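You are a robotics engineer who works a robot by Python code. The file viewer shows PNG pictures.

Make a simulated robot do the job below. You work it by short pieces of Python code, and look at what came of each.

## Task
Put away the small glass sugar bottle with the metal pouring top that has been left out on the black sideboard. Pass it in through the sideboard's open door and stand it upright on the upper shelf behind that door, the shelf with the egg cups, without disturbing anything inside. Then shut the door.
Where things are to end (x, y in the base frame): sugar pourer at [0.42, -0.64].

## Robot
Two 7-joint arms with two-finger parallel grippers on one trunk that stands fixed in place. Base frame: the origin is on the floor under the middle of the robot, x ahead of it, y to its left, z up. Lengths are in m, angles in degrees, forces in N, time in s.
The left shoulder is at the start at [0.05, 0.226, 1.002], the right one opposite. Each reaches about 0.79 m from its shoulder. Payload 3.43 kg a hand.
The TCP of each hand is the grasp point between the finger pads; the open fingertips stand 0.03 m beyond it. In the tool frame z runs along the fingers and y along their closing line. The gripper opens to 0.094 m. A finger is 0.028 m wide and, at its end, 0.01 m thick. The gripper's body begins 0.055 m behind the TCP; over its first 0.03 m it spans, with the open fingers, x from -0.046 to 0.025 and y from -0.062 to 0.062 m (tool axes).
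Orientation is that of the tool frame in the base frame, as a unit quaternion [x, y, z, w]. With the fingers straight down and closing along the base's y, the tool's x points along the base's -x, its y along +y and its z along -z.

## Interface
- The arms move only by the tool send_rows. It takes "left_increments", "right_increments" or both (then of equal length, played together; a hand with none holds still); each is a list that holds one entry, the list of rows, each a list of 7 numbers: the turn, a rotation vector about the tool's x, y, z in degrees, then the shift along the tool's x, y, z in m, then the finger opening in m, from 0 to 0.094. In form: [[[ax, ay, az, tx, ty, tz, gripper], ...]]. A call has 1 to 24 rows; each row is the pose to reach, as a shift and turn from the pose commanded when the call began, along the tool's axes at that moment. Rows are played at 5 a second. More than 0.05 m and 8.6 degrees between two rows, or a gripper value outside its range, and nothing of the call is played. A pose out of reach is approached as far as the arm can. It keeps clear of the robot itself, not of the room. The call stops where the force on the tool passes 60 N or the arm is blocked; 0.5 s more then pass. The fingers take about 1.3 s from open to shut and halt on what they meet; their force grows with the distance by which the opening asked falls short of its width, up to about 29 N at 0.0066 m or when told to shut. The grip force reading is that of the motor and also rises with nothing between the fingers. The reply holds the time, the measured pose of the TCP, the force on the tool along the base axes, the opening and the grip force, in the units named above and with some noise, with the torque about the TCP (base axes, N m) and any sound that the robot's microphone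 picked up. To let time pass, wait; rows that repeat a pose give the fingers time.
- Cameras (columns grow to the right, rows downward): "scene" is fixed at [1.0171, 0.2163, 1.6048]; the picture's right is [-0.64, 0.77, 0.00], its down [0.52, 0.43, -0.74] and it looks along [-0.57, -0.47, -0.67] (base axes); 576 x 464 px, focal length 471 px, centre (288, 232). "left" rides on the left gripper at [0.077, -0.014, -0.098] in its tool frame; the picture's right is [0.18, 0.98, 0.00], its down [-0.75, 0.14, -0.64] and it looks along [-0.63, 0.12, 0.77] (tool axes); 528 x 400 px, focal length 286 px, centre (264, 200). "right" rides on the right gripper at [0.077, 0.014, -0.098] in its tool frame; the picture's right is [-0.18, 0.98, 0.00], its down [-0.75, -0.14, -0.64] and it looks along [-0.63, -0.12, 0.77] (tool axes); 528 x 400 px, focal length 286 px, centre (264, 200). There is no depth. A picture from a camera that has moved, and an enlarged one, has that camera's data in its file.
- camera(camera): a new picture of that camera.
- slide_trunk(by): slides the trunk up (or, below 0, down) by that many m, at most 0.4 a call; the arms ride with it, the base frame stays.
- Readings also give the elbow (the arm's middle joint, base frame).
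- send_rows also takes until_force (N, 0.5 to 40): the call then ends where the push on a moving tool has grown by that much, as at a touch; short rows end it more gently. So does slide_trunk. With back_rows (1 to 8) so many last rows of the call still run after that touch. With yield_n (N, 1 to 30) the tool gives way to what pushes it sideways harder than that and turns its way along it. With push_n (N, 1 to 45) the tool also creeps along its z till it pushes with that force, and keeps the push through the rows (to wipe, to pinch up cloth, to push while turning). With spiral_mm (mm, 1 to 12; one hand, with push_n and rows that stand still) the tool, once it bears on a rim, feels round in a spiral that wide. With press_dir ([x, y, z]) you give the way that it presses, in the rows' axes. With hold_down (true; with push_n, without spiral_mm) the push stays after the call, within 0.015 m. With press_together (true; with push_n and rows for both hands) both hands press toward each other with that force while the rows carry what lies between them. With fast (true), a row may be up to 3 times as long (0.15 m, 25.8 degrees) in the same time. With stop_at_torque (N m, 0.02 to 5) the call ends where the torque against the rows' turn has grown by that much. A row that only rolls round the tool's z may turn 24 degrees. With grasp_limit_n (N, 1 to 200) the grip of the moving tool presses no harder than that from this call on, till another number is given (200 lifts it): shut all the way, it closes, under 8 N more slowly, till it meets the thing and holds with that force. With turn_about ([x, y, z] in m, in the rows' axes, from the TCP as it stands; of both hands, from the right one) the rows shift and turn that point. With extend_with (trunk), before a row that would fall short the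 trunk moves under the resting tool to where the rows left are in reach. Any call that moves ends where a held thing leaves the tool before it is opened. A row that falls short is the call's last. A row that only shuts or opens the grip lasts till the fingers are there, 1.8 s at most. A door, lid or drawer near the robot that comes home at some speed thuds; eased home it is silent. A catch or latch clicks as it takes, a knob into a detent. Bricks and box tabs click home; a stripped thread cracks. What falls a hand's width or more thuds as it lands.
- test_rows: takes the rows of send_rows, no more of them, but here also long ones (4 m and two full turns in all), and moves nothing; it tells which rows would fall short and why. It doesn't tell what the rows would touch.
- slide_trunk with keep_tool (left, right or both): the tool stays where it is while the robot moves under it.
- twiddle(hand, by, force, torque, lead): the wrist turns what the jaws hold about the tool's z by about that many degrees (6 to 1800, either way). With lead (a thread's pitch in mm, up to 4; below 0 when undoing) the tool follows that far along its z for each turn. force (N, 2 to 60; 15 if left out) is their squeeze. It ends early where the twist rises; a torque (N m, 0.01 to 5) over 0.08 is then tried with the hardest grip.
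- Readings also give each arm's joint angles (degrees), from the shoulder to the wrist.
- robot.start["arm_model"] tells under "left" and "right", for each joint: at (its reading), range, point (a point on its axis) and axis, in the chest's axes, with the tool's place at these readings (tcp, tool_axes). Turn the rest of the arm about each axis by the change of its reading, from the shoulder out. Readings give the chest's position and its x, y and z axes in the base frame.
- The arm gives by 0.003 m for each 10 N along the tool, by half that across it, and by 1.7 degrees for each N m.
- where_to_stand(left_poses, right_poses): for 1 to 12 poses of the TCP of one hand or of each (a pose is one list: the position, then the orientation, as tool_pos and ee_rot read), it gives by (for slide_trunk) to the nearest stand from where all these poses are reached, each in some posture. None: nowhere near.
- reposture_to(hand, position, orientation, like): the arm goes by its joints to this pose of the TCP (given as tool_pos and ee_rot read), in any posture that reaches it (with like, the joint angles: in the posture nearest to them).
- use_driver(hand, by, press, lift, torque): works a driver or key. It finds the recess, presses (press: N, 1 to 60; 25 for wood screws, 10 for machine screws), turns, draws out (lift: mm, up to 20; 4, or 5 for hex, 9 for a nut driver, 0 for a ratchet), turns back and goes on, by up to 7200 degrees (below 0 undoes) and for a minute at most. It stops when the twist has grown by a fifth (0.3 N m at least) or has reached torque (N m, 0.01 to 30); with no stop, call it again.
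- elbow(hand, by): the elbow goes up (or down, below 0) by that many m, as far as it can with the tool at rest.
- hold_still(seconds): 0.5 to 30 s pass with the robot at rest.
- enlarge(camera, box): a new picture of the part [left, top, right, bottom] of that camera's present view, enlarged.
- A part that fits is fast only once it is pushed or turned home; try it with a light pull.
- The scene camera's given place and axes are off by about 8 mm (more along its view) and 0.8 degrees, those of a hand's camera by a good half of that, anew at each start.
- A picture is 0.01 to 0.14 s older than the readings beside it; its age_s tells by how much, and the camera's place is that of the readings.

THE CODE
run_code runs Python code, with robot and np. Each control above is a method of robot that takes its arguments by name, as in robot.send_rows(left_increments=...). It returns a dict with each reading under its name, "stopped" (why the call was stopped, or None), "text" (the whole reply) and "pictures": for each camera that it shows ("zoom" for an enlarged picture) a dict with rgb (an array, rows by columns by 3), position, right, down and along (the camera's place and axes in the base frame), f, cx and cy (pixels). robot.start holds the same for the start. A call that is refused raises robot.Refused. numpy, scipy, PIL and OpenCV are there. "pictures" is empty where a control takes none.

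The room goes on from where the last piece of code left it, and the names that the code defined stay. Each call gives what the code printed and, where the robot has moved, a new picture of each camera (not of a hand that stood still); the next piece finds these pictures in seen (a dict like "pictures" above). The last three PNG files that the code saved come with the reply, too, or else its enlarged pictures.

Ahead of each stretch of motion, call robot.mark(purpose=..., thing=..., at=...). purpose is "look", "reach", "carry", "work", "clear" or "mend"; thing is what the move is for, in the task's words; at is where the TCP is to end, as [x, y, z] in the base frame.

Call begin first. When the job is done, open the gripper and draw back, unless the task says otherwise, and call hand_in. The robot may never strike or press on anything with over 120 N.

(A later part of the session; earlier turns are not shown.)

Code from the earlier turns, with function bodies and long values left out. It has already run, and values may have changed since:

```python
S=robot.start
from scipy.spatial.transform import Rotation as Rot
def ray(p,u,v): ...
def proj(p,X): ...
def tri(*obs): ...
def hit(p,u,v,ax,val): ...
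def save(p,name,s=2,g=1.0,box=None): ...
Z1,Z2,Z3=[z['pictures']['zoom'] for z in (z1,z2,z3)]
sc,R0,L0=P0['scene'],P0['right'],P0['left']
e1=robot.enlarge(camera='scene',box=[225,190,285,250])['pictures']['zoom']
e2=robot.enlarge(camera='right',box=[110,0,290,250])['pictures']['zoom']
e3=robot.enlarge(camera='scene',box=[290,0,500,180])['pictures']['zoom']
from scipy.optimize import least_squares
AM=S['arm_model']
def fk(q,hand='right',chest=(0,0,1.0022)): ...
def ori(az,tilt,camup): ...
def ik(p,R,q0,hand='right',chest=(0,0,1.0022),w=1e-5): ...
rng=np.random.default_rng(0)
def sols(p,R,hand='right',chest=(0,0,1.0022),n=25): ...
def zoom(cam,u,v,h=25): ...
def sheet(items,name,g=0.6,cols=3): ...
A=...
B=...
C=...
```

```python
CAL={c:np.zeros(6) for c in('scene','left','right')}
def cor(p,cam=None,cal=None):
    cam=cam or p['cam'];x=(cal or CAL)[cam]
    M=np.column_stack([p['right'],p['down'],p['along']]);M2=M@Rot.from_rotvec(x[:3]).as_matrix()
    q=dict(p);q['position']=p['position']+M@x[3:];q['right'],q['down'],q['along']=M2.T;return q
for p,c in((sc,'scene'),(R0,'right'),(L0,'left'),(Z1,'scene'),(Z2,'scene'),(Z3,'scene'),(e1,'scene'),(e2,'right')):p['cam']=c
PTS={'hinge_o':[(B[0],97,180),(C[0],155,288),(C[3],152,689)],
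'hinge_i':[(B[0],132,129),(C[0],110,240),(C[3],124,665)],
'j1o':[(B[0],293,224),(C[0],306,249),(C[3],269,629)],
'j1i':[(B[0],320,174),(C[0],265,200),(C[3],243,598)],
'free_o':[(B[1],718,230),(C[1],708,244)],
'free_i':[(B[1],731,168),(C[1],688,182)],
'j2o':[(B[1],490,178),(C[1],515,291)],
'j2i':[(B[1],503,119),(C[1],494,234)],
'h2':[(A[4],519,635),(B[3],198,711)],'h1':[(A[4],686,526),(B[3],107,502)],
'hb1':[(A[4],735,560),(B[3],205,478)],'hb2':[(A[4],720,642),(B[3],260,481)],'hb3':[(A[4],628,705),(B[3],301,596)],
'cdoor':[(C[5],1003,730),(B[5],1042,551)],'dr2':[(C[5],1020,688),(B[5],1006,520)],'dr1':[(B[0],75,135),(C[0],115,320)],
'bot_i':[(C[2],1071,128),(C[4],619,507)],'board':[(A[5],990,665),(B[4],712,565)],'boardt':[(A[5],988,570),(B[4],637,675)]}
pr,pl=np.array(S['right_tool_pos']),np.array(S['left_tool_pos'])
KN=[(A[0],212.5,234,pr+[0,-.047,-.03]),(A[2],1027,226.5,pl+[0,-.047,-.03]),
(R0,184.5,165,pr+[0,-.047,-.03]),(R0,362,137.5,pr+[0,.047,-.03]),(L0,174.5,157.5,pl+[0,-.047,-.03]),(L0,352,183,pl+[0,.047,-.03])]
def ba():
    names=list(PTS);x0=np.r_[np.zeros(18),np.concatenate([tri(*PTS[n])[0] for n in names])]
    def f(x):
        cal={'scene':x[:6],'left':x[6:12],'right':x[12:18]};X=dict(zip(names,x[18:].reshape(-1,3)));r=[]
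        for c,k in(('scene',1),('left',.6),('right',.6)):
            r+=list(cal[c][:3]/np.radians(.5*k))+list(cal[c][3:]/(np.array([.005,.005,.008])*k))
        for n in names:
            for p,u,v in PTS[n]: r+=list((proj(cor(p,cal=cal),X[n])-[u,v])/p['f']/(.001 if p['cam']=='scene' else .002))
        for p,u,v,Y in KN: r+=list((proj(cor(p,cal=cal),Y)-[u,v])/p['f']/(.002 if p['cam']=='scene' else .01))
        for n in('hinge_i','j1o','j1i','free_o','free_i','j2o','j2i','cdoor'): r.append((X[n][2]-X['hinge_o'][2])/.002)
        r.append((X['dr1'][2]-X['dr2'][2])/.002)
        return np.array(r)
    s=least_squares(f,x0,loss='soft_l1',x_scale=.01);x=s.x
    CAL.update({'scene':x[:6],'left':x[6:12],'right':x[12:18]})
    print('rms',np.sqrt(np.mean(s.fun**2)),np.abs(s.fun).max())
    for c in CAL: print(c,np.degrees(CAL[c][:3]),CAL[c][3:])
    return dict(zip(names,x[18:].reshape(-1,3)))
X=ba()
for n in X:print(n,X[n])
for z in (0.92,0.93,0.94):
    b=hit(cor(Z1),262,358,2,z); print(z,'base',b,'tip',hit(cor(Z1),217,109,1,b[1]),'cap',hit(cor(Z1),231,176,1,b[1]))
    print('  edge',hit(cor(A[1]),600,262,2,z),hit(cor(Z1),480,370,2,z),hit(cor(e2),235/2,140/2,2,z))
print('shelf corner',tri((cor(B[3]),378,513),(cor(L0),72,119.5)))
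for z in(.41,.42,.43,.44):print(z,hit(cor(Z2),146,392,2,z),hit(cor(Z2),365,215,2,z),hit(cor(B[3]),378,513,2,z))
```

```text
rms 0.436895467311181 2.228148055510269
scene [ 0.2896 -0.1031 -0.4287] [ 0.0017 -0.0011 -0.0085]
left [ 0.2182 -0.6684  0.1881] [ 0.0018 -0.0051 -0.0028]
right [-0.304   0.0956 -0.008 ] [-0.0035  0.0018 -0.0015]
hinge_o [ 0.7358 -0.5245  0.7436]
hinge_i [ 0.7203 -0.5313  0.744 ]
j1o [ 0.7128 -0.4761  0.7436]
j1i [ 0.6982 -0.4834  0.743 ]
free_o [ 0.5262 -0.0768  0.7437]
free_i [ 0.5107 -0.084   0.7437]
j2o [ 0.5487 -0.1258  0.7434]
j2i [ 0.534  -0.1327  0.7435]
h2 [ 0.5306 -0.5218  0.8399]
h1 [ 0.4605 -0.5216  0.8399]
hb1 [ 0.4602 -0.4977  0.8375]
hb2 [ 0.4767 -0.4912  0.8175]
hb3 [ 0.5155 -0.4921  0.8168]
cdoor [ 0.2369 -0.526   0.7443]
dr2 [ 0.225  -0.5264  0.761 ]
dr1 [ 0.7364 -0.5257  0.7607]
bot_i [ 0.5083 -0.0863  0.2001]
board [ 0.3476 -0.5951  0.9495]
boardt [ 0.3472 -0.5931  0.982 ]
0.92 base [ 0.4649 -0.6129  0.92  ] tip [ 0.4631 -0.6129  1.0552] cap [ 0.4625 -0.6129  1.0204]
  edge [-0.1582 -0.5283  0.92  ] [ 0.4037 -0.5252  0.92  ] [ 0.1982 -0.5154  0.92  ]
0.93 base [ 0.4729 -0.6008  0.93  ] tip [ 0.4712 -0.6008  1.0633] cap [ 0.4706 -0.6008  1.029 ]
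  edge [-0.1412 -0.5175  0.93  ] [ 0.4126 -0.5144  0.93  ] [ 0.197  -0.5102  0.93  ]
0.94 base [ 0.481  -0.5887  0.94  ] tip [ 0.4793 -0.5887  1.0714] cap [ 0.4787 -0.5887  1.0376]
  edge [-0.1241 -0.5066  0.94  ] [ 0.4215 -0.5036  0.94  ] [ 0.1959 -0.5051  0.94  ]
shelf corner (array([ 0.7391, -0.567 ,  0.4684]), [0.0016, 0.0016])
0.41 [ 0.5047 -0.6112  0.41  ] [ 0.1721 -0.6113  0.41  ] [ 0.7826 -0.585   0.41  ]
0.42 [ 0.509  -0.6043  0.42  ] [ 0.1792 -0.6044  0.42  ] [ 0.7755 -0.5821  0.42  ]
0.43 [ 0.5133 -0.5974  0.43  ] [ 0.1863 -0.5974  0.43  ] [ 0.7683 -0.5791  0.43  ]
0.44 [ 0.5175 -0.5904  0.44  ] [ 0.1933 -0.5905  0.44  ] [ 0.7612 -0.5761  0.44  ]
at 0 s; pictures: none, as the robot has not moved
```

```python
print('hutch shelf front',[hit(cor(sc),u,v,1,y) for y in(-0.68,-0.72) for u,v in((0,84),(250,4))])
print('columns',hit(cor(sc),52,195,2,.95),hit(cor(sc),310,68,2,.95),'board',hit(cor(sc),310,88,2,.982),hit(cor(sc),150,111,2,.982))
BOX={'top':([-.27,-.9,.915],[.84,-.495,.947]),'drawers':([-.25,-.9,.74],[.78,-.523,.92]),'cdoor':([-.27,-.545,.1],[.24,-.523,.75]),
'board':([-.05,-.85,.94],[.352,-.585,.987]),'hutch':([-.27,-.9,1.15],[.84,-.68,2]),'handle':([.45,-.53,.81],[.54,-.486,.85]),'handle2':([-.07,-.53,.81],[.03,-.486,.85]),
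'shelf':([-.25,-.9,.45],[.75,-.567,.47]),'knob':([.19,-.53,.44],[.23,-.495,.49])}
def dbox(P,b):
    P=np.atleast_2d(P);return np.linalg.norm(np.maximum(0,np.maximum(np.array(b[0])-P,P-np.array(b[1]))),axis=1)
HG=np.array([0.736,-0.525,0])
def ddoor(P,ang):
    a=np.radians(ang);u=np.array([-np.cos(a),np.sin(a),0]);n=np.array([np.sin(a),np.cos(a),0])
    Q=np.atleast_2d(P)-HG;return dbox(np.c_[Q@u,Q@n,Q[:,2]],([0,-.018,.2],[.495,0,.744]))
def spheres(q,cz,w=.094):
    p,R,J=fk(q,chest=(0,0,cz));o=[]
    for t in np.linspace(.3,.9,4):o.append(('upper',J[1]+(J[3]-J[1])*t,.05))
    o.append(('elbow',J[3],.062))
    for t in np.linspace(.2,.8,4):o.append(('fore',J[3]+(J[5]-J[3])*t,.048))
    o.append(('wrist',J[5],.062));o.append(('flange',J[6],.048))
    o.append(('cam',p+R@[.077,.014,-.105],.028))
    for x in(-.025,.025):
        for y in(-.062,.062):
            for z in(-.055,-.11):o.append(('body',p+R@[x,y,z],.002))
    for y in(-.02,.02):
        for z in(-.055,-.1):o.append(('motor',p+R@[-.046,y,z],.002))
    return o
def clear(q,cz,ang=65):
    o=spheres(q,cz);P=np.array([a[1] for a in o]);r=np.array([a[2] for a in o]);res=[]
    for n,b in BOX.items():
        d=dbox(P,b)-r;i=d.argmin();res.append((round(float(d[i]),3),o[i][0],n))
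    d=ddoor(P,ang)-r;i=d.argmin();res.append((round(float(d[i]),3),o[i][0],'door'))
    return sorted(res)[:2]
q0=np.array(S['right_joint angles'])
G=np.array([.486,-.581,1.01]);Rg=ori(-50,35,0);pre=G-0.11*Rg[:,2]
for cz in(1.12,1.2):
  for seed in([45,30,15,105,-15,-95,20],):
    q1,e=ik(pre,Rg,seed,chest=(0,0,cz));qg,e2_=ik(G,Rg,q1,chest=(0,0,cz))
    print(cz,q1.round(0),e,qg.round(0),fk(qg,chest=(0,0,cz))[2][3],clear(qg,cz))
    a=fk(q0,chest=(0,0,cz))[0]
    for t in np.linspace(0,1,11):
        q=q0+(q1-q0)*t;p,R,J=fk(q,chest=(0,0,cz));d=(pre-a)/np.linalg.norm(pre-a)
        print('  ',p,J[3],round(np.linalg.norm(np.cross(p-a,d)),3),clear(q,cz)[0])
def quat(R):return Rot.from_matrix(R).as_quat().tolist()
print(robot.where_to_stand(right_poses=[list(G)+quat(Rg),[.42,-.64,.535]+quat(ori(-60,35,0))])['text'])
```

```text
hutch shelf front [array([ 0.7356, -0.68  ,  1.2443]), array([ 0.0911, -0.68  ,  1.2351]), array([ 0.7229, -0.72  ,  1.228 ]), array([ 0.0499, -0.72  ,  1.2184])]
columns [ 0.7068 -0.7402  0.95  ] [-0.2341 -0.725   0.95  ] board [-0.0575 -0.5891  0.982 ] [ 0.345  -0.8393  0.982 ]
1.12 [  35.   27.   21.  121.  -10. -110.   14.] 3.891888725077854e-06 [ 32.  27.  24. 101.  -7. -89.  15.] [ 0.2059 -0.3725  0.9036] [(0.036, 'cam', 'top'), (0.058, 'body', 'board')]
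   [ 0.234  -0.3364  1.3045] [-0.0143 -0.4101  1.3535] 0.0 (0.208, 'elbow', 'hutch')
   [ 0.2979 -0.3164  1.2985] [-0.0052 -0.4543  1.3133] 0.061 (0.164, 'elbow', 'hutch')
   [ 0.347  -0.2982  1.3278] [ 0.009  -0.4894  1.2664] 0.118 (0.129, 'elbow', 'hutch')
   [ 0.3769 -0.3025  1.3783] [ 0.0279 -0.514   1.215 ] 0.164 (0.104, 'elbow', 'hutch')
   [ 0.3902 -0.3394  1.4276] [ 0.0511 -0.5273  1.1612] 0.199 (0.091, 'elbow', 'hutch')
   [ 0.3941 -0.4054  1.4523] [ 0.0777 -0.5286  1.1074] 0.227 (0.071, 'elbow', 'board')
   [ 0.3972 -0.484   1.4362] [ 0.1065 -0.5178  1.0558] 0.244 (0.034, 'elbow', 'board')
   [ 0.4049 -0.5515  1.3758] [ 0.1364 -0.4955  1.0086] 0.237 (-0.0, 'elbow', 'top')
   [ 0.4172 -0.5852  1.281 ] [ 0.1657 -0.4625  0.9677] 0.193 (-0.023, 'elbow', 'top')
   [ 0.4281 -0.5719  1.1722] [ 0.1931 -0.4201  0.9345] 0.11 (0.013, 'elbow', 'top')
   [ 0.4281 -0.512   1.0731] [ 0.2169 -0.3699  0.9102] 0.0 (0.063, 'elbow', 'top')
1.2 [ 20.  21.  24. 122. -10. -98.  18.] 1.1046345515072085e-06 [ 22.  23.  26.  99.  -8. -77.  19.] [ 0.1696 -0.3536  0.9509] [(0.036, 'cam', 'top'), (0.058, 'body', 'board')]
   [ 0.234  -0.3364  1.3845] [-0.0143 -0.4101  1.4335] 0.0 (0.208, 'elbow', 'hutch')
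   [ 0.2985 -0.3172  1.3704] [ 0.0004 -0.4563  1.3924] 0.06 (0.162, 'elbow', 'hutch')
   [ 0.3498 -0.298   1.3874] [ 0.0181 -0.4924  1.3432] 0.117 (0.126, 'elbow', 'hutch')
   [ 0.3858 -0.2986  1.4248] [ 0.038  -0.5168  1.288 ] 0.16 (0.101, 'elbow', 'hutch')
   [ 0.4086 -0.33    1.4631] [ 0.0593 -0.5285  1.2292] 0.191 (0.089, 'elbow', 'hutch')
   [ 0.4227 -0.3905  1.4807] [ 0.081  -0.527   1.1695] 0.215 (0.091, 'elbow', 'hutch')
   [ 0.4327 -0.4656  1.4609] [ 0.1021 -0.5122  1.1114] 0.231 (0.082, 'elbow', 'board')
   [ 0.4406 -0.5334  1.3978] [ 0.1218 -0.4849  1.0574] 0.227 (0.049, 'elbow', 'top')
   [ 0.4454 -0.5718  1.2989] [ 0.1392 -0.4462  1.01  ] 0.189 (0.018, 'elbow', 'top')
   [ 0.443  -0.5655  1.1826] [ 0.1534 -0.3979  0.9712] 0.11 (0.038, 'elbow', 'top')
   [ 0.4281 -0.512   1.0731] [ 0.1639 -0.342   0.9428] 0.0 (0.091, 'elbow', 'top')
by: 0.0
at 0 s; pictures: scene
```

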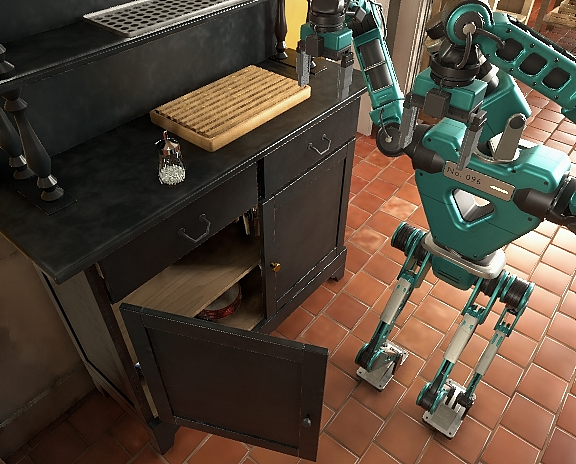

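```python
def ik3(p,R,q3,seed,cz):
    rg=np.array(AM['right']['range'])
    def f(q):
        pp,RR,_=fk(q,chest=(0,0,cz));return np.r_[pp-p,.3*Rot.from_matrix(RR@R.T).as_rotvec(),.001*(q[2]-q3)]
    r=least_squares(f,np.array(seed,float),bounds=(rg[:,0],rg[:,1]),x_scale=50,max_nfev=60);return r.x,np.linalg.norm(r.fun[:6])
cz=1.232;out=[]
a=fk(q0,chest=(0,0,cz))[0]
for az in(-45,-55):
 for back,up in((.11,0),(.13,.03),(.14,.07),(.15,.12)):
  for q3 in(15,25,35,45):
    Rr=ori(az,35,0);pre=G-back*Rr[:,2]+[0,0,up]
    q1,e=ik3(pre,Rr,q3,[20,21,q3,122,-10,-98,18],cz)
    if e>1e-3:continue
    d=(pre-a)/np.linalg.norm(pre-a);dev=0;cl=[]
    for t in np.linspace(0,1,21):
        q=q0+(q1-q0)*t;p=fk(q,chest=(0,0,cz))[0];dev=max(dev,np.linalg.norm(p-a-d*np.clip((p-a)@d,0,np.linalg.norm(pre-a))));cl.append(clear(q,cz)[0])
    print(az,back,up,q1.round(0),fk(q1,chest=(0,0,cz))[2][3],round(dev,3),min(cl))
```

```text
-45 0.11 0 [-11.  64.  16. 122.  20. -83.  64.] [ 0.0452 -0.5019  1.1041] 0.232 (0.082, 'elbow', 'board')
-45 0.11 0 [  8.  29.  25. 122.   2. -90.  26.] [ 0.1045 -0.3795  0.975 ] 0.227 (0.031, 'elbow', 'top')
-45 0.11 0 [ 20.   8.  35. 122. -11. -89.   2.] [ 0.1695 -0.2809  0.9575] 0.233 (0.041, 'elbow', 'top')
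-45 0.11 0 [ 32.  -5.  45. 122. -19. -84. -16.] [ 0.2213 -0.2126  0.9806] 0.249 (0.052, 'elbow', 'top')
-45 0.13 0.03 [  13.   31.   25.  127.    3. -100.   24.] [ 0.1264 -0.3881  0.9861] 0.224 (0.034, 'elbow', 'top')
-45 0.13 0.03 [ 27.   7.  35. 127. -14. -97.  -4.] [ 0.2022 -0.2758  0.9731] 0.232 (0.049, 'elbow', 'top')
-45 0.13 0.03 [ 39.  -7.  45. 127. -24. -91. -22.] [ 0.2527 -0.2031  1.0059] 0.249 (0.062, 'elbow', 'top')
-45 0.14 0.07 [  24.   29.   25.  128.    0. -109.   16.] [ 0.1731 -0.3814  1.0012] 0.229 (0.046, 'elbow', 'top')
-45 0.14 0.07 [  38.    6.   35.  128.  -21. -104.  -12.] [ 0.2485 -0.2682  1.0051] 0.24 (0.063, 'elbow', 'top')
-45 0.14 0.07 [ 50.  -8.  45. 128. -32. -96. -29.] [ 0.2906 -0.1958  1.0478] 0.259 (0.069, 'body', 'hutch')
-45 0.15 0.12 [  53.    2.   35.  127.  -33. -109.  -24.] [ 0.3021 -0.2502  1.063 ] 0.258 (0.083, 'body', 'hutch')
-45 0.15 0.12 [ 64. -11.  45. 127. -44. -98. -38.] [ 0.327  -0.1832  1.113 ] 0.277 (0.063, 'body', 'hutch')
-55 0.11 0 [ 13.  31.  15. 119.  -8. -97.  38.] [ 0.1267 -0.3853  0.9843] 0.235 (0.034, 'elbow', 'top')
-55 0.11 0 [ 20.  12.  25. 119. -21. -91.  17.] [ 0.1698 -0.2953  0.9609] 0.235 (0.043, 'elbow', 'top')
-55 0.11 0 [ 29.  -3.  35. 119. -30. -84.   2.] [ 0.2109 -0.2206  0.9736] 0.238 (0.05, 'elbow', 'top')
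-55 0.11 0 [ 38. -14.  45. 119. -36. -76. -11.] [ 0.2443 -0.167   1.005 ] 0.25 (0.059, 'elbow', 'top')
-55 0.13 0.03 [  19.   30.   15.  123.  -10. -105.   32.] [ 0.1543 -0.3811  0.9919] 0.232 (0.04, 'elbow', 'top')
-55 0.13 0.03 [ 27.   9.  25. 123. -26. -98.  10.] [ 0.2021 -0.283   0.9745] 0.231 (0.049, 'elbow', 'top')
-55 0.13 0.03 [ 36.  -6.  35. 123. -36. -89.  -5.] [ 0.2412 -0.2049  0.996 ] 0.235 (0.058, 'elbow', 'top')
-55 0.13 0.03 [ 45. -17.  45. 123. -42. -80. -17.] [ 0.269  -0.1507  1.0342] 0.248 (0.068, 'elbow', 'top')
-55 0.14 0.07 [  29.   28.   15.  125.  -13. -112.   24.] [ 0.1954 -0.3718  1.008 ] 0.235 (0.053, 'elbow', 'top')
-55 0.14 0.07 [  37.    7.   25.  125.  -31. -104.    2.] [ 0.2436 -0.2726  1.0017] 0.235 (0.062, 'elbow', 'top')
-55 0.14 0.07 [ 45.  -8.  35. 125. -42. -93. -12.] [ 0.2767 -0.195   1.0311] 0.24 (0.072, 'elbow', 'top')
-55 0.14 0.07 [ 55. -19.  45. 125. -49. -83. -22.] [ 0.2964 -0.1419  1.0739] 0.254 (0.069, 'body', 'hutch')
-55 0.15 0.12 [  49.    4.   25.  124.  -40. -108.   -8.] [ 0.2917 -0.2552  1.0493] 0.246 (0.083, 'elbow', 'top')
-55 0.15 0.12 [ 58. -10.  35. 124. -51. -96. -20.] [ 0.3132 -0.1823  1.0852] 0.252 (0.082, 'body', 'hutch')
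-55 0.15 0.12 [ 67. -21.  45. 124. -58. -85. -28.] [ 0.3212 -0.1323  1.1299] 0.267 (0.066, 'body', 'hutch')
at 0 s; pictures: none, as the robot has not moved
```

```python
from scipy.optimize import minimize
Rg=ori(-50,35,0);pre=G-0.14*Rg[:,2]
def pathinfo(q1,n=15):
    b=fk(q1,chest=(0,0,cz))[0];L=np.linalg.norm(b-a);d=(b-a)/L;dev=[];cl=[]
    for t in np.linspace(0,1,n):
        q=q0+(q1-q0)*t;p,R,J=fk(q,chest=(0,0,cz));dev.append(np.linalg.norm(p-a-d*np.clip((p-a)@d,0,L)));cl.append(dbox(J[3],BOX['top'])[0]-.062)
    return np.array(dev),np.array(cl)
def cost(x):
    q=x*50;p,R,J=fk(q,chest=(0,0,cz))
    return 100*(np.sum((p-pre)**2)+np.sum((.15*Rot.from_matrix(R@Rg.T).as_rotvec())**2)+.3*(J[3][1]+.33)**2)
def con(x):
    dev,cl=pathinfo(x*50);return 10*np.r_[.188-dev,cl-.045]
r=minimize(cost,np.array([27,9,25,123,-26,-98,10])/50,constraints={'type':'ineq','fun':con},method='SLSQP',bounds=(np.array(AM['right']['range'])+[6,-6])/50)
q1=r.x*50;p1,R1,J=fk(q1,chest=(0,0,cz));print(q1,p1,pre,J[3],np.degrees(Rot.from_matrix(Rg.T@R1).as_rotvec()),R1,pathinfo(q1),sep='\n')
```

```text
[ 20.2976   6.4518  29.8826 137.795  -16.2485 -91.6718   3.5031]
[ 0.3901 -0.4767  1.1453]
[ 0.4123 -0.4931  1.0903]
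[ 0.1706 -0.2696  0.9559]
[ -3.805  -11.3796  -0.0086]
[[-0.2527  0.7272  0.6382]
 [ 0.3112  0.6857 -0.658 ]
 [-0.9161  0.0323 -0.3995]]
(array([0.    , 0.0407, 0.082 , 0.1178, 0.1442, 0.1607, 0.1702, 0.177 , 0.1836, 0.188 , 0.1844, 0.1664, 0.1297, 0.0733, 0.    ]), array([0.4635, 0.4267, 0.3871, 0.3449, 0.2997, 0.2526, 0.2048, 0.1577, 0.1127, 0.0719, 0.045 , 0.045 , 0.0725, 0.115 , 0.1635]))
at 0 s; pictures: none, as the robot has not moved
```

```python
def show(r,h='right'):
    global last
    last=r
    print('stopped',r['stopped'],'t',r['clock'])
    for k in('tool_pos','ee_rot','force','ft_torque','grip_width','gripper_force','joint angles','elbow'): print(' ',k,r.get(h+'_'+k),end=';')
    print(' chest',r.get('chest position'),r.get('trunk travel left (down, up)'))
    print('  clear',clear(np.array(r['right_joint angles']),r['chest position'][2]))
robot.mark(purpose='reach',thing='sugar pourer',at=[0.486,-0.581,1.01])
r=robot.slide_trunk(by=0.23);show(r)
try:
    r=robot.reposture_to(hand='right',position=p1.tolist(),orientation=quat(R1),like=q1.tolist());show(r);print(r['text'])
except robot.Refused as e: print('refused',e)
```

```text
stopped None t 3.3
  tool_pos [0.2334, -0.3356, 1.4159];  ee_rot [0.0, 1.0, 0.0, 0.0];  force [1.1, 0.3, -0.2];  ft_torque [0.01, -0.04, 0.02];  grip_width 0.0941;  gripper_force 0.1;  joint angles [19.9, 141.4, 17.3, 95.6, -30.4, 115.2, -161.1];  elbow [-0.0137, -0.4125, 1.4636]; chest [-0.0003, 0.0005, 1.2319] [-0.26, 0.007]
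  clear [(0.207, 'elbow', 'hutch'), (0.364, 'upper', 'top')]
stopped None t 8.8
  tool_pos [0.3889, -0.4757, 1.1459];  ee_rot [0.34, 0.764, -0.205, 0.508];  force [0.8, -0.1, 0.8];  ft_torque [-0.02, 0.0, 0.02];  grip_width 0.0941;  gripper_force 0.1;  joint angles [56.2, 97.8, -61.0, 137.8, 22.8, -84.9, 96.6];  elbow [0.0369, -0.5316, 1.2538]; chest [0.0004, 0.0004, 1.2319] [-0.26, 0.007]
  clear [(0.089, 'elbow', 'hutch'), (0.18, 'cam', 'top')]
clock: 8.8
left_tool_pos: [0.3462, -0.0247, 1.4392]
left_ee_rot: [0.0, 1.0, -0.001, 0.001]
left_force: [-0.3, 0.0, 0.6]
left_ft_torque: [0.03, -0.05, 0.0]
left_grip_width: 0.0941
left_gripper_force: 0.1
left_joint angles: [148.7, -1.6, -101.1, 52.3, 146.0, -115.1, 61.1]
left_elbow: [0.2096, 0.1975, 1.4869]
right_tool_pos: [0.3889, -0.4757, 1.1459]
right_ee_rot: [0.34, 0.764, -0.205, 0.508]
right_force: [0.8, -0.1, 0.8]
right_ft_torque: [-0.02, 0.0, 0.02]
right_grip_width: 0.0941
right_gripper_force: 0.1
right_joint angles: [56.2, 97.8, -61.0, 137.8, 22.8, -84.9, 96.6]
right_elbow: [0.0369, -0.5316, 1.2538]
trunk travel left (down, up): [-0.26, 0.007]
chest position: [0.0004, 0.0004, 1.2319]
chest axes: [[1.0, 0.0, 0.0], [0.0, 1.0, 0.0001], [0.0, -0.0001, 1.0]]
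at 9 s; pictures: scene, right, left
```

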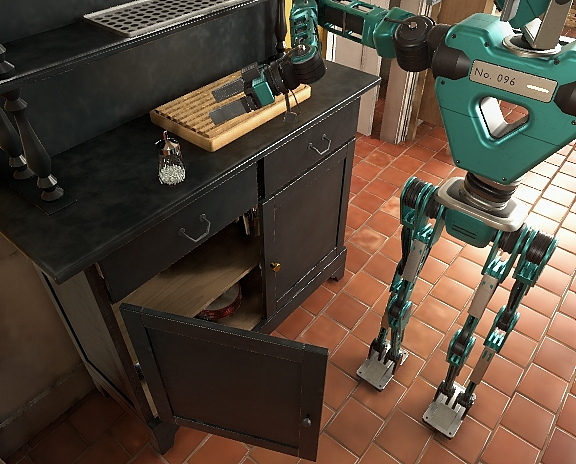

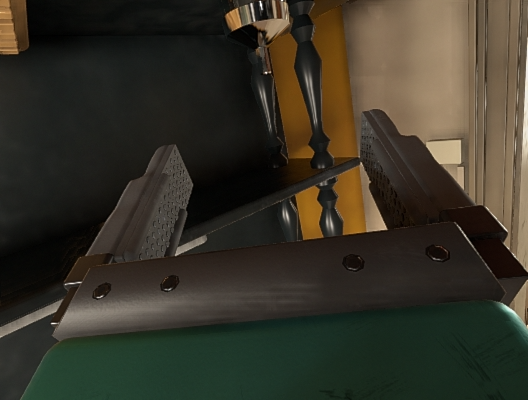

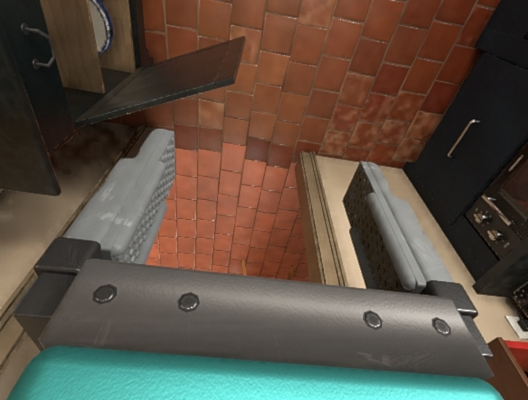

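```python
R1p=dict(seen['right'],cam='right');L1p=dict(seen['left'],cam='left')
D=sheet([('right',260,45,42),('scene',168,142,18),('scene',171,170,20),('scene',272,90,55),('right',25,35,24),('left',100,85,25)],'a.png')
```

```text
at 9 s; pictures: a.png
```

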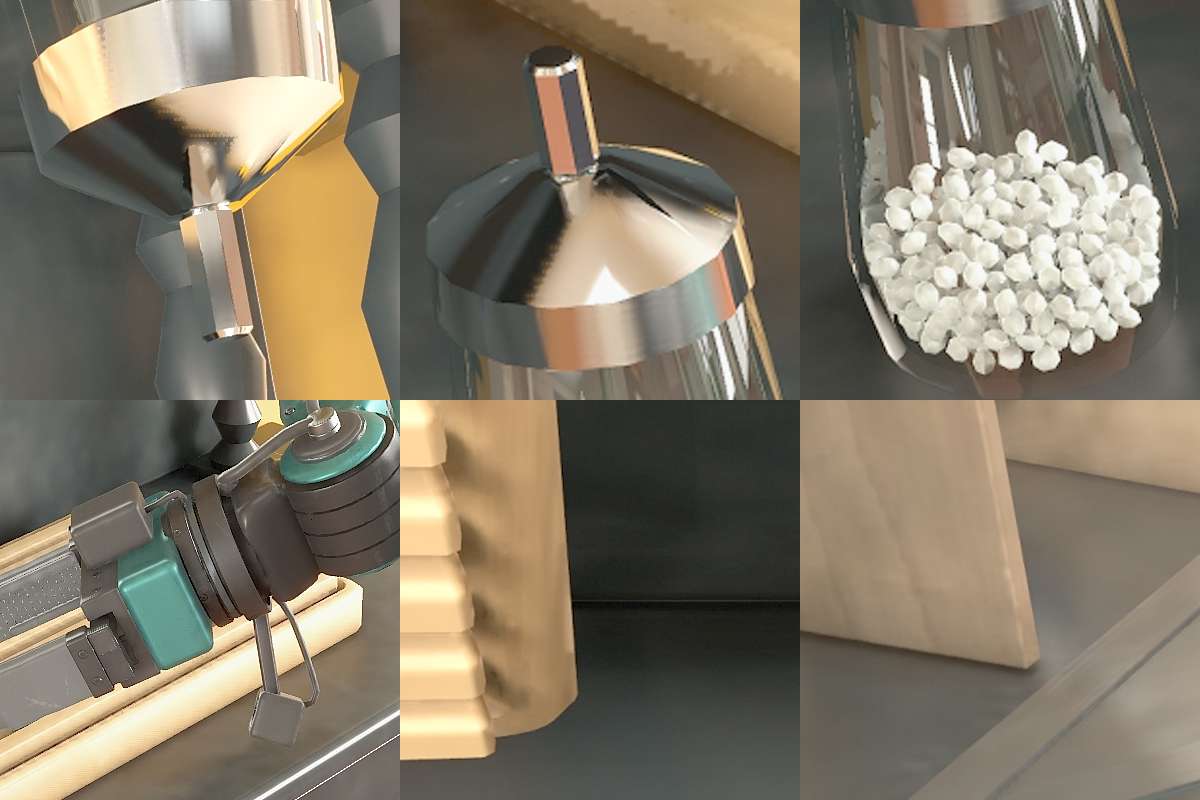

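```python
PTS['tip']=[(D[0],229,336),(D[1],552,56)]
PTS['spoutbase']=[(D[0],210,213),(D[1],571,168)]
PTS['shelfc']=[(B[3],378,513),(D[5],1028,668),(L0,72,119.5)]
X=ba()
for n in('tip','spoutbase','shelfc','board','hinge_o','free_o','cdoor'):print(n,X[n])
bx,by=(X['tip'][:2]+X['spoutbase'][:2])/2
def onaxis(p,u,v):
    o,d=ray(cor(p),u,v);t=((np.array([bx,by])-o[:2])@d[:2])/(d[:2]@d[:2]);P=o+t*d;return P[2].round(4),np.linalg.norm(P[:2]-[bx,by]).round(4)
print('cap rim',onaxis(D[0],43,168),onaxis(D[0],343,95),onaxis(D[1],428,245),onaxis(D[1],738,205),'cap low',onaxis(D[0],18,85))
print('body wide',onaxis(D[2],847,255),onaxis(D[2],1177,225),'base',onaxis(Z1,262,358))
for z in(.944,.95):print(hit(cor(Z1),272,402,2,z)-[bx,by,0])
# camera housing in tool frame
pp=np.array(last['right_tool_pos']);Rr=Rot.from_quat(last['right_ee_rot']).as_matrix()
print(proj(cor(D[3]),pp+Rr@[.077,.014,-.098]),proj(cor(D[3]),pp+Rr@[.097,.014,-.118]),D[3]['f'])
```

```text
rms 0.4586832443120673 2.6657666699756195
scene [ 0.3576 -0.086  -0.2939] [ 0.0011 -0.001  -0.0094]
left [ 0.1935 -0.7997  0.2556] [ 0.0021 -0.005  -0.0037]
right [-0.287  -0.0922  0.007 ] [-0.0031  0.0018 -0.0034]
tip [ 0.4854 -0.5785  1.0807]
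spoutbase [ 0.4861 -0.5781  1.0604]
shelfc [ 0.7394 -0.5709  0.4664]
board [ 0.3461 -0.5964  0.9506]
hinge_o [ 0.735  -0.5269  0.7441]
free_o [ 0.5262 -0.0779  0.744 ]
cdoor [ 0.2352 -0.5274  0.7446]
cap rim (np.float64(1.0482), np.float64(0.0266)) (np.float64(1.0481), np.float64(0.0261)) (np.float64(1.0487), np.float64(0.0266)) (np.float64(1.0477), np.float64(0.0267)) cap low (np.float64(1.0351), np.float64(0.0278))
body wide (np.float64(0.9708), np.float64(0.0337)) (np.float64(0.9654), np.float64(0.0321)) base (np.float64(0.9502), np.float64(0.0016))
[0.0159 0.0219 0.944 ]
[0.0206 0.0289 0.95  ]
[245.5837 713.6802] [296.5957 730.758 ] 1987.9
at 9 s; pictures: none, as the robot has not moved
```

```python
from scipy.interpolate import CubicSpline, PchipInterpolator
from scipy.spatial.transform import Slerp
def elbow_circle(p,R,cz):
    W=p-0.19*R[:,2];Sh=np.array([.05,-.2256,cz]);d=np.linalg.norm(W-Sh);n=(W-Sh)/d;l1,l2=.3045,.2947
    aa=(l1**2-l2**2+d*d)/(2*d);rr=np.sqrt(max(0,l1**2-aa**2));dn=np.array([0,0,-1.]);dn=dn-n*(dn@n);dn/=np.linalg.norm(dn);o=np.cross(dn,n)
    return lambda s:Sh+aa*n+rr*(dn*np.cos(np.radians(s))+o*np.sin(np.radians(s)))
G=np.array([.486,-.5785,1.013]);Rg=ori(-48,33,0)
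for nm,p,R in(('now',pp,Rr),('grasp',G,Rg),('out',np.array([.48,-.41,1.05]),ori(-45,33,0))):
    E=elbow_circle(p,R,cz);print(nm,[(s,round(E(s)[2],3),round(dbox(E(s),BOX['top'])[0]-.062,3)) for s in range(100,-21,-15)])
def cur(r=None,h='right'):
    r=r or last;return np.array(r[h+'_tool_pos']),Rot.from_quat(r[h+'_ee_rot']).as_matrix()
def rows_to(poses,grips,frm):
    p0,R0_=frm
    if np.isscalar(grips):grips=[grips]*len(poses)
    return [[list(map(float,np.r_[np.degrees(Rot.from_matrix(R0_.T@R).as_rotvec()),R0_.T@(p-p0),g])) for (p,R),g in zip(poses,grips)]]
def ease(n):
    t=np.arange(1,n+1)/n;return .5-.5*np.cos(np.pi*t)
def bez(P,t):
    P=[np.array(p,float) for p in P]
    while len(P)>1:P=[(1-t)*u+t*v for u,v in zip(P[:-1],P[1:])]
    return P[0]
def sl(Ra,Rb,t):return Ra@Rot.from_rotvec(np.clip(t,0,1)*Rot.from_matrix(Ra.T@Rb).as_rotvec()).as_matrix()
CMD=(p1,R1)
app=[(bez([p1,G-.1*Rg[:,2],G-.06*Rg[:,2],G],t),sl(R1,Rg,t/.6)) for t in ease(12)]
t=robot.test_rows(right_increments=rows_to(app,.094,CMD));print(t['text'],t.keys())
```

```text
now [(100, np.float64(1.274), np.float64(0.265)), (85, np.float64(1.203), np.float64(0.194)), (70, np.float64(1.134), np.float64(0.125)), (55, np.float64(1.071), np.float64(0.062)), (40, np.float64(1.018), np.float64(0.027)), (25, np.float64(0.98), np.float64(0.05)), (10, np.float64(0.959), np.float64(0.104)), (-5, np.float64(0.956), np.float64(0.165)), (-20, np.float64(0.971), np.float64(0.226))]
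grasp [(100, np.float64(1.208), np.float64(0.199)), (85, np.float64(1.154), np.float64(0.145)), (70, np.float64(1.102), np.float64(0.093)), (55, np.float64(1.055), np.float64(0.049)), (40, np.float64(1.015), np.float64(0.031)), (25, np.float64(0.986), np.float64(0.051)), (10, np.float64(0.97), np.float64(0.091)), (-5, np.float64(0.968), np.float64(0.136)), (-20, np.float64(0.98), np.float64(0.18))]
out [(100, np.float64(1.233), np.float64(0.224)), (85, np.float64(1.17), np.float64(0.161)), (70, np.float64(1.108), np.float64(0.099)), (55, np.float64(1.052), np.float64(0.051)), (40, np.float64(1.006), np.float64(0.042)), (25, np.float64(0.972), np.float64(0.081)), (10, np.float64(0.953), np.float64(0.14)), (-5, np.float64(0.95), np.float64(0.204)), (-20, np.float64(0.964), np.float64(0.265))]
every row is in reach dict_keys(['stopped', 'text', 'every row is in reach', 'pictures'])
at 9 s; pictures: scene
```

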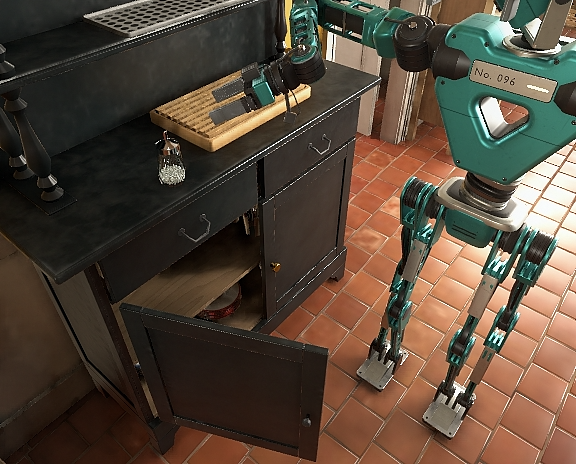

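```python
def go(poses,grips,**kw):
    global CMD
    r=robot.send_rows(right_increments=rows_to(poses,grips,CMD),**kw);show(r)
    CMD=poses[-1] if not r['stopped'] else cur(r)
    p,R=cur(r);print('  err',p-poses[-1][0],np.degrees(Rot.from_matrix(R@poses[-1][1].T).as_rotvec()))
    print('  ',[l for l in r['text'].split('\n') if not l.startswith(('left_','right_','chest','clock','trunk'))])
    return r
robot.mark(purpose='reach',thing='sugar pourer',at=G.tolist())
r=go(app,.094)
D2=sheet([('right',264,170,150),('scene',178,155,40)],'a.png',cols=2)
```

```text
stopped None t 11.6
  tool_pos [0.4863, -0.579, 1.0129];  ee_rot [0.357, 0.803, -0.196, 0.436];  force [0.2, 0.8, 0.1];  ft_torque [0.03, -0.01, 0.01];  grip_width 0.0941;  gripper_force 0.0;  joint angles [48.9, 81.4, -65.6, 98.5, 21.3, -60.9, 89.7];  elbow [0.1027, -0.5234, 1.198]; chest [0.0004, 0.0005, 1.2319] [-0.26, 0.007]
  clear [(0.034, 'cam', 'top'), (0.058, 'body', 'board')]
  err [ 0.0003 -0.0005 -0.0001] [-0.1994  0.088  -0.0462]
   ["right joints allow a turn about the tool's z of: [80.0, -260.0]"]
at 12 s; pictures: scene, right, a.png
```

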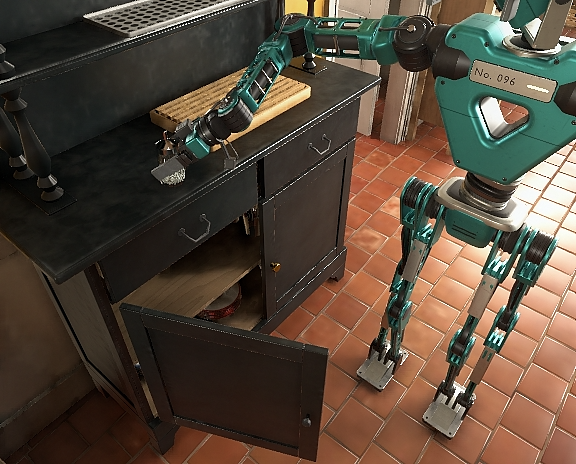

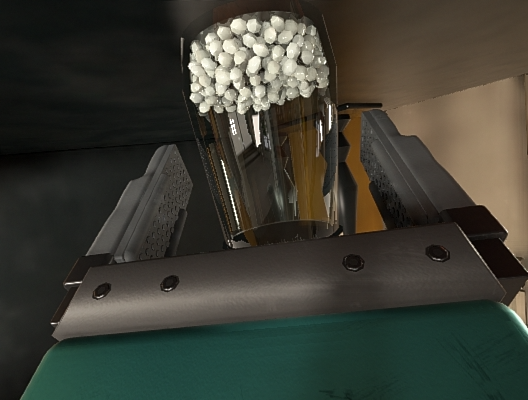

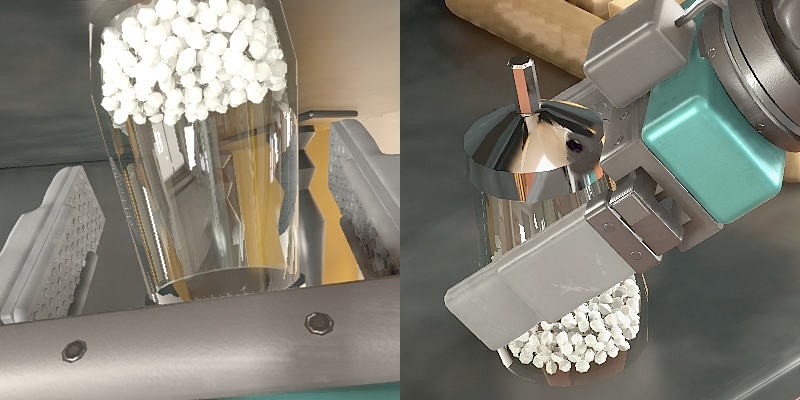

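```python
Rpre=dict(seen['right'],cam='right')
print([proj(cor(Rpre),[bx,by,z]) for z in(.948,.968,1.013,1.035)])
r=go([CMD],0.0,grasp_limit_n=20)
D3=sheet([('right',264,170,150),('scene',178,155,40)],'a.png',cols=2)
```

```text
[array([247.4517,  34.0544]), array([254.9082,  83.1167]), array([270.6766, 186.8694]), array([277.9173, 234.5118])]
stopped None t 13.6
  tool_pos [0.4865, -0.5788, 1.013];  ee_rot [0.355, 0.804, -0.194, 0.436];  force [0.7, -0.2, -0.1];  ft_torque [-0.01, -0.02, -0.01];  grip_width 0.0603;  gripper_force 16.9;  joint angles [48.9, 81.4, -65.6, 98.5, 21.3, -60.9, 89.7];  elbow [0.1027, -0.5234, 1.198]; chest [0.0004, 0.0005, 1.2319] [-0.26, 0.007]
  clear [(0.034, 'cam', 'top'), (0.058, 'body', 'board')]
  err [ 0.0005 -0.0003  0.    ] [-0.0931  0.1006  0.2786]
   ["right joints allow a turn about the tool's z of: [80.0, -260.0]"]
at 14 s; pictures: scene, right, a.png
```

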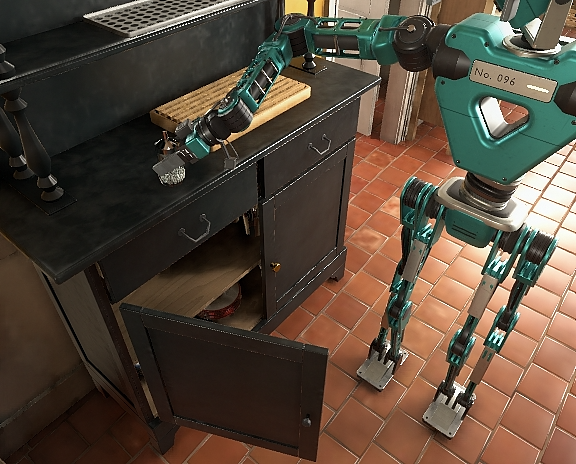

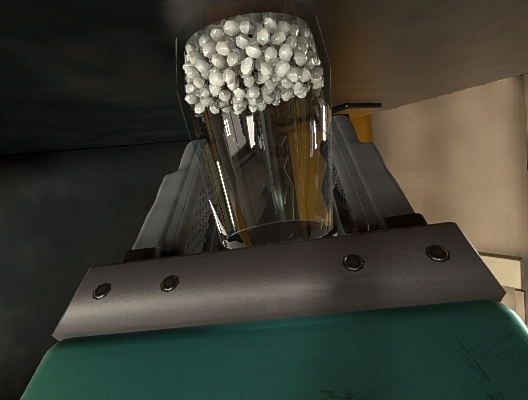

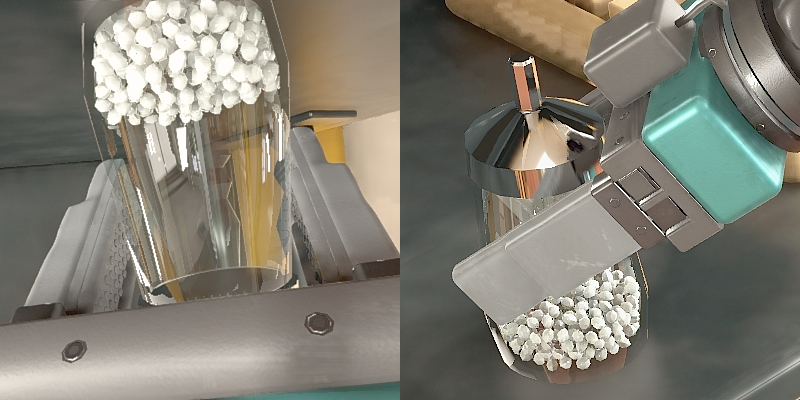

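```python
Rhold=dict(seen['right'],cam='right')
robot.mark(purpose='carry',thing='sugar pourer',at=[0.42,-0.64,0.533])
U=G+[0,.012,.03]
r=go([(bez([G,G+[0,0,.02],U],t),Rg) for t in ease(4)],0.0)
D4=sheet([('right',264,170,150),('scene',178,150,40)],'a.png',cols=2)
```

```text
stopped None t 14.7
  tool_pos [0.4853, -0.5659, 1.0421];  ee_rot [0.356, 0.803, -0.195, 0.436];  force [0.5, 0.9, -1.5];  ft_torque [-0.01, 0.02, 0.01];  grip_width 0.0603;  gripper_force 17.4;  joint angles [51.1, 82.5, -63.4, 102.2, 24.3, -65.2, 86.6];  elbow [0.0975, -0.5227, 1.2052]; chest [0.0006, 0.0004, 1.2319] [-0.26, 0.007]
  clear [(0.066, 'cam', 'top'), (0.08, 'body', 'board')]
  err [-0.0007  0.0006 -0.0009] [-0.1574  0.0694  0.0958]
   ["right joints allow a turn about the tool's z of: [90.0, -260.0]"]
at 15 s; pictures: scene, right, a.png
```

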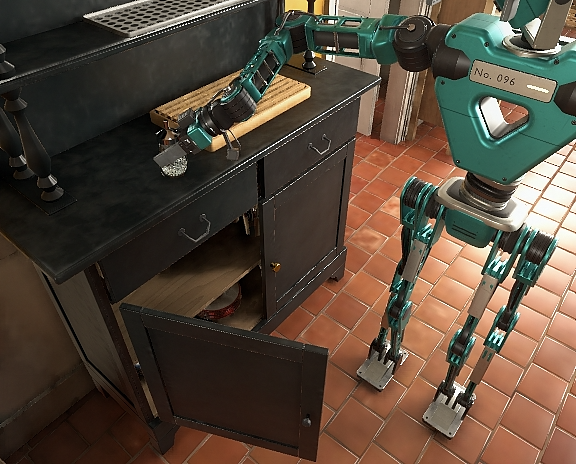

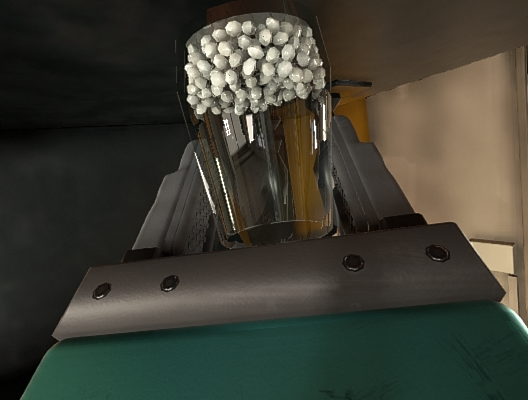

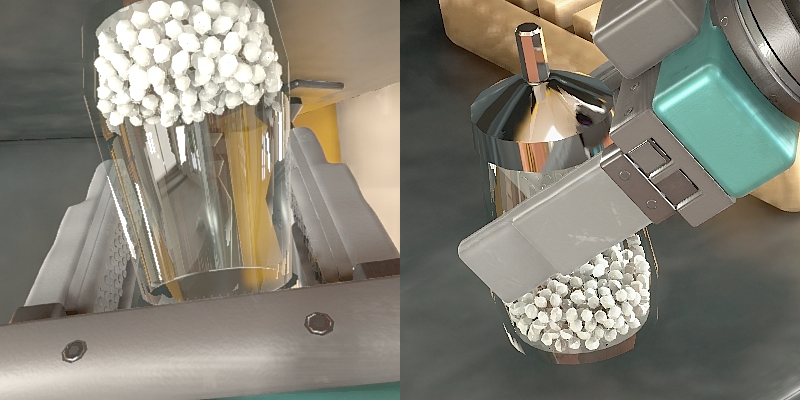

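```python
def sim(poses,q=None,cz=None,ang=65,every=2):
    q=np.array(last['right_joint angles']) if q is None else q;cz=cz or last['chest position'][2]
    for i,(p,R) in enumerate(poses):
        q,e=ik(p,R,q,chest=(0,0,cz),w=1e-4)
        if i%every==every-1 or i==len(poses)-1:print(i,p.round(3),q.round(0),round(e,4),fk(q,chest=(0,0,cz))[2][3].round(3),clear(q,cz,ang if np.isscalar(ang) else ang[i])[0],'tcp',min(round(float(dbox([p+[0,0,h] for h in(-.065,0,.035)],b).min()),3) for b in BOX.values()))
    return q
def resample(P,n):
    ts=np.linspace(0,1,400);Q=np.array([bez(P,t) for t in ts]);s=np.r_[0,np.cumsum(np.linalg.norm(np.diff(Q,axis=0),axis=1))]
    return [np.array([np.interp(e*s[-1],s,Q[:,k]) for k in range(3)]) for e in ease(n)]
Rp=ori(-58,33,0);O=np.array([.44,-.405,.825])
down=[(p,sl(Rg,Rp,t)) for p,t in zip(resample([U,[.48,-.46,1.06],[.47,-.385,1.06],[.455,-.39,1.0],O],18),ease(18))]
q=sim(down)
print(robot.test_rows(right_increments=rows_to(down,0,CMD))['text'])
E=elbow_circle(O,Rp,cz);print([(s,E(s).round(3).tolist(),float(round(dbox(E(s),BOX['top'])[0]-.062,3))) for s in range(100,-21,-15)])
```

```text
1 [ 0.485 -0.556  1.045] [ 51.  82. -63. 104.  24. -68.  87.] 0.0 [ 0.103 -0.524  1.201] (0.073, 'cam', 'top') tcp 0.033
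3 [ 0.483 -0.524  1.049] [ 52.  80. -63. 108.  23. -75.  89.] 0.0 [ 0.112 -0.521  1.195] (0.095, 'cam', 'top') tcp 0.037
5 [ 0.479 -0.476  1.051] [ 53.  75. -63. 114.  21. -86.  93.] 0.0 [ 0.132 -0.514  1.181] (0.104, 'elbow', 'hutch') tcp 0.044
7 [ 0.469 -0.421  1.033] [ 52.  68. -65. 118.  17. -97.  98.] 0.0 [ 0.16  -0.5    1.157] (0.118, 'elbow', 'hutch') tcp 0.077
9 [ 0.457 -0.399  0.975] [ 47.  62. -69. 116.  10. -98. 106.] 0.0 [ 0.169 -0.486  1.129] (0.111, 'elbow', 'board') tcp 0.096
11 [ 0.449 -0.398  0.916] [ 42.  59. -73. 110.   5. -95. 112.] 0.0 [ 0.17  -0.476  1.106] (0.089, 'body', 'top') tcp 0.088
13 [ 0.444 -0.401  0.868] [ 38.  55. -75. 103.   1. -92. 117.] 0.0 [ 0.17  -0.465  1.087] (0.081, 'elbow', 'top') tcp 0.085
15 [ 0.441 -0.404  0.836] [ 36.  53. -76.  97.  -0. -89. 119.] 0.0 [ 0.171 -0.456  1.074] (0.071, 'elbow', 'top') tcp 0.082
17 [ 0.44  -0.405  0.825] [ 35.  52. -77.  95.  -1. -88. 120.] 0.0 [ 0.172 -0.452  1.069] (0.067, 'elbow', 'top') tcp 0.082
every row is in reach
[(100, [0.203, -0.454, 1.101], 0.098), (85, [0.165, -0.451, 1.063], 0.062), (70, [0.131, -0.434, 1.025], 0.037), (55, [0.101, -0.404, 0.991], 0.039), (40, [0.078, -0.364, 0.962], 0.07), (25, [0.065, -0.316, 0.942], 0.117), (10, [0.061, -0.264, 0.93], 0.169), (-5, [0.067, -0.21, 0.928], 0.223), (-20, [0.083, -0.159, 0.937], 0.274)]
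at 15 s; pictures: scene
```

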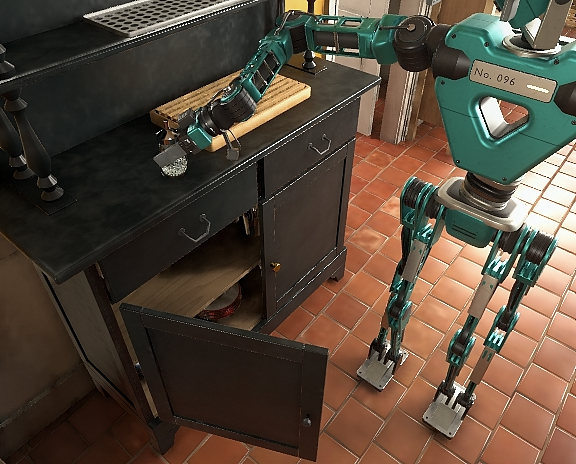

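```python
O=np.array([.45,-.385,.825])
down=[(p,sl(Rg,Rp,t)) for p,t in zip(resample([U,[.48,-.46,1.06],[.475,-.38,1.06],[.46,-.38,1.0],O],18),ease(18))]
t=robot.test_rows(right_increments=rows_to(down,0,CMD))['text'];print(t)
if 'every row' in t: r=go(down,0.0)
E=elbow_circle(O,Rp,last['chest position'][2]);print([(s,E(s).round(3).tolist(),float(round(dbox(E(s),BOX['top'])[0]-.062,3))) for s in range(100,-21,-15)])
```

```text
every row is in reach
stopped None t 18.6
  tool_pos [0.45, -0.386, 0.8251];  ee_rot [0.424, 0.77, -0.232, 0.417];  force [-0.3, 0.4, -2.3];  ft_torque [0.02, -0.04, 0.0];  grip_width 0.0603;  gripper_force 17.5;  joint angles [37.9, 48.5, -78.5, 93.6, -0.2, -90.3, 120.3];  elbow [0.1869, -0.4425, 1.0669]; chest [0.0004, -0.0005, 1.2313] [-0.26, 0.007]
  clear [(0.067, 'elbow', 'top'), (0.102, 'elbow', 'board')]
  err [ 0.     -0.001   0.0001] [-0.1048  0.182   0.2074]
   ["right joints allow a turn about the tool's z of: [110.0, -330.0]"]
[(100, [0.222, -0.441, 1.101], 0.101), (85, [0.185, -0.44, 1.062], 0.066), (70, [0.15, -0.426, 1.025], 0.042), (55, [0.119, -0.399, 0.991], 0.044), (40, [0.095, -0.361, 0.962], 0.073), (25, [0.078, -0.314, 0.941], 0.119), (10, [0.071, -0.263, 0.93], 0.17), (-5, [0.074, -0.21, 0.928], 0.223), (-20, [0.086, -0.158, 0.936], 0.275)]
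at 19 s; pictures: scene, right
```

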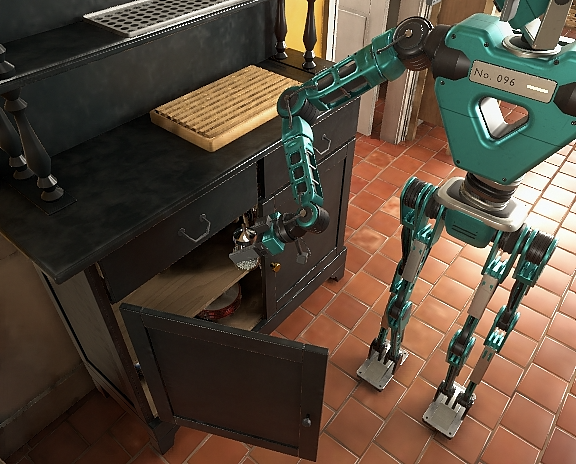

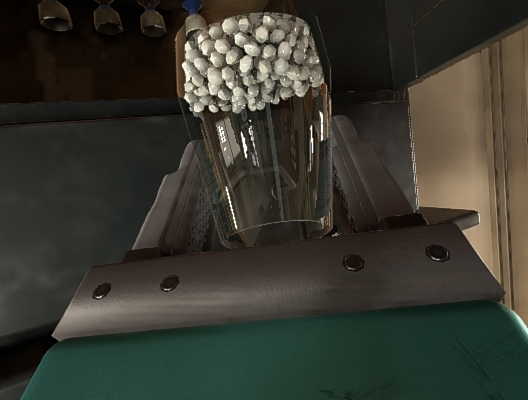

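```python
R2p=dict(seen['right'],cam='right')
E1=dict(robot.enlarge(camera='right',box=[30,0,230,140])['pictures']['zoom'],cam='right');save(E1,'a.png',2,.5)
r=robot.elbow(hand='right',by=-0.128);show(r)
```

```text
stopped None t 20.7
  tool_pos [0.4506, -0.3848, 0.8252];  ee_rot [0.424, 0.769, -0.233, 0.417];  force [0.3, -0.5, -1.2];  ft_torque [0.01, 0.02, -0.01];  grip_width 0.0603;  gripper_force 17.9;  joint angles [1.9, 18.0, -13.7, 93.4, -37.5, -75.6, 78.9];  elbow [0.0804, -0.3135, 0.943]; chest [0.0002, -0.0006, 1.2323] [-0.26, 0.007]
  clear [(0.11, 'body', 'top'), (0.118, 'motor', 'handle')]
at 21 s; pictures: scene, a.png
```

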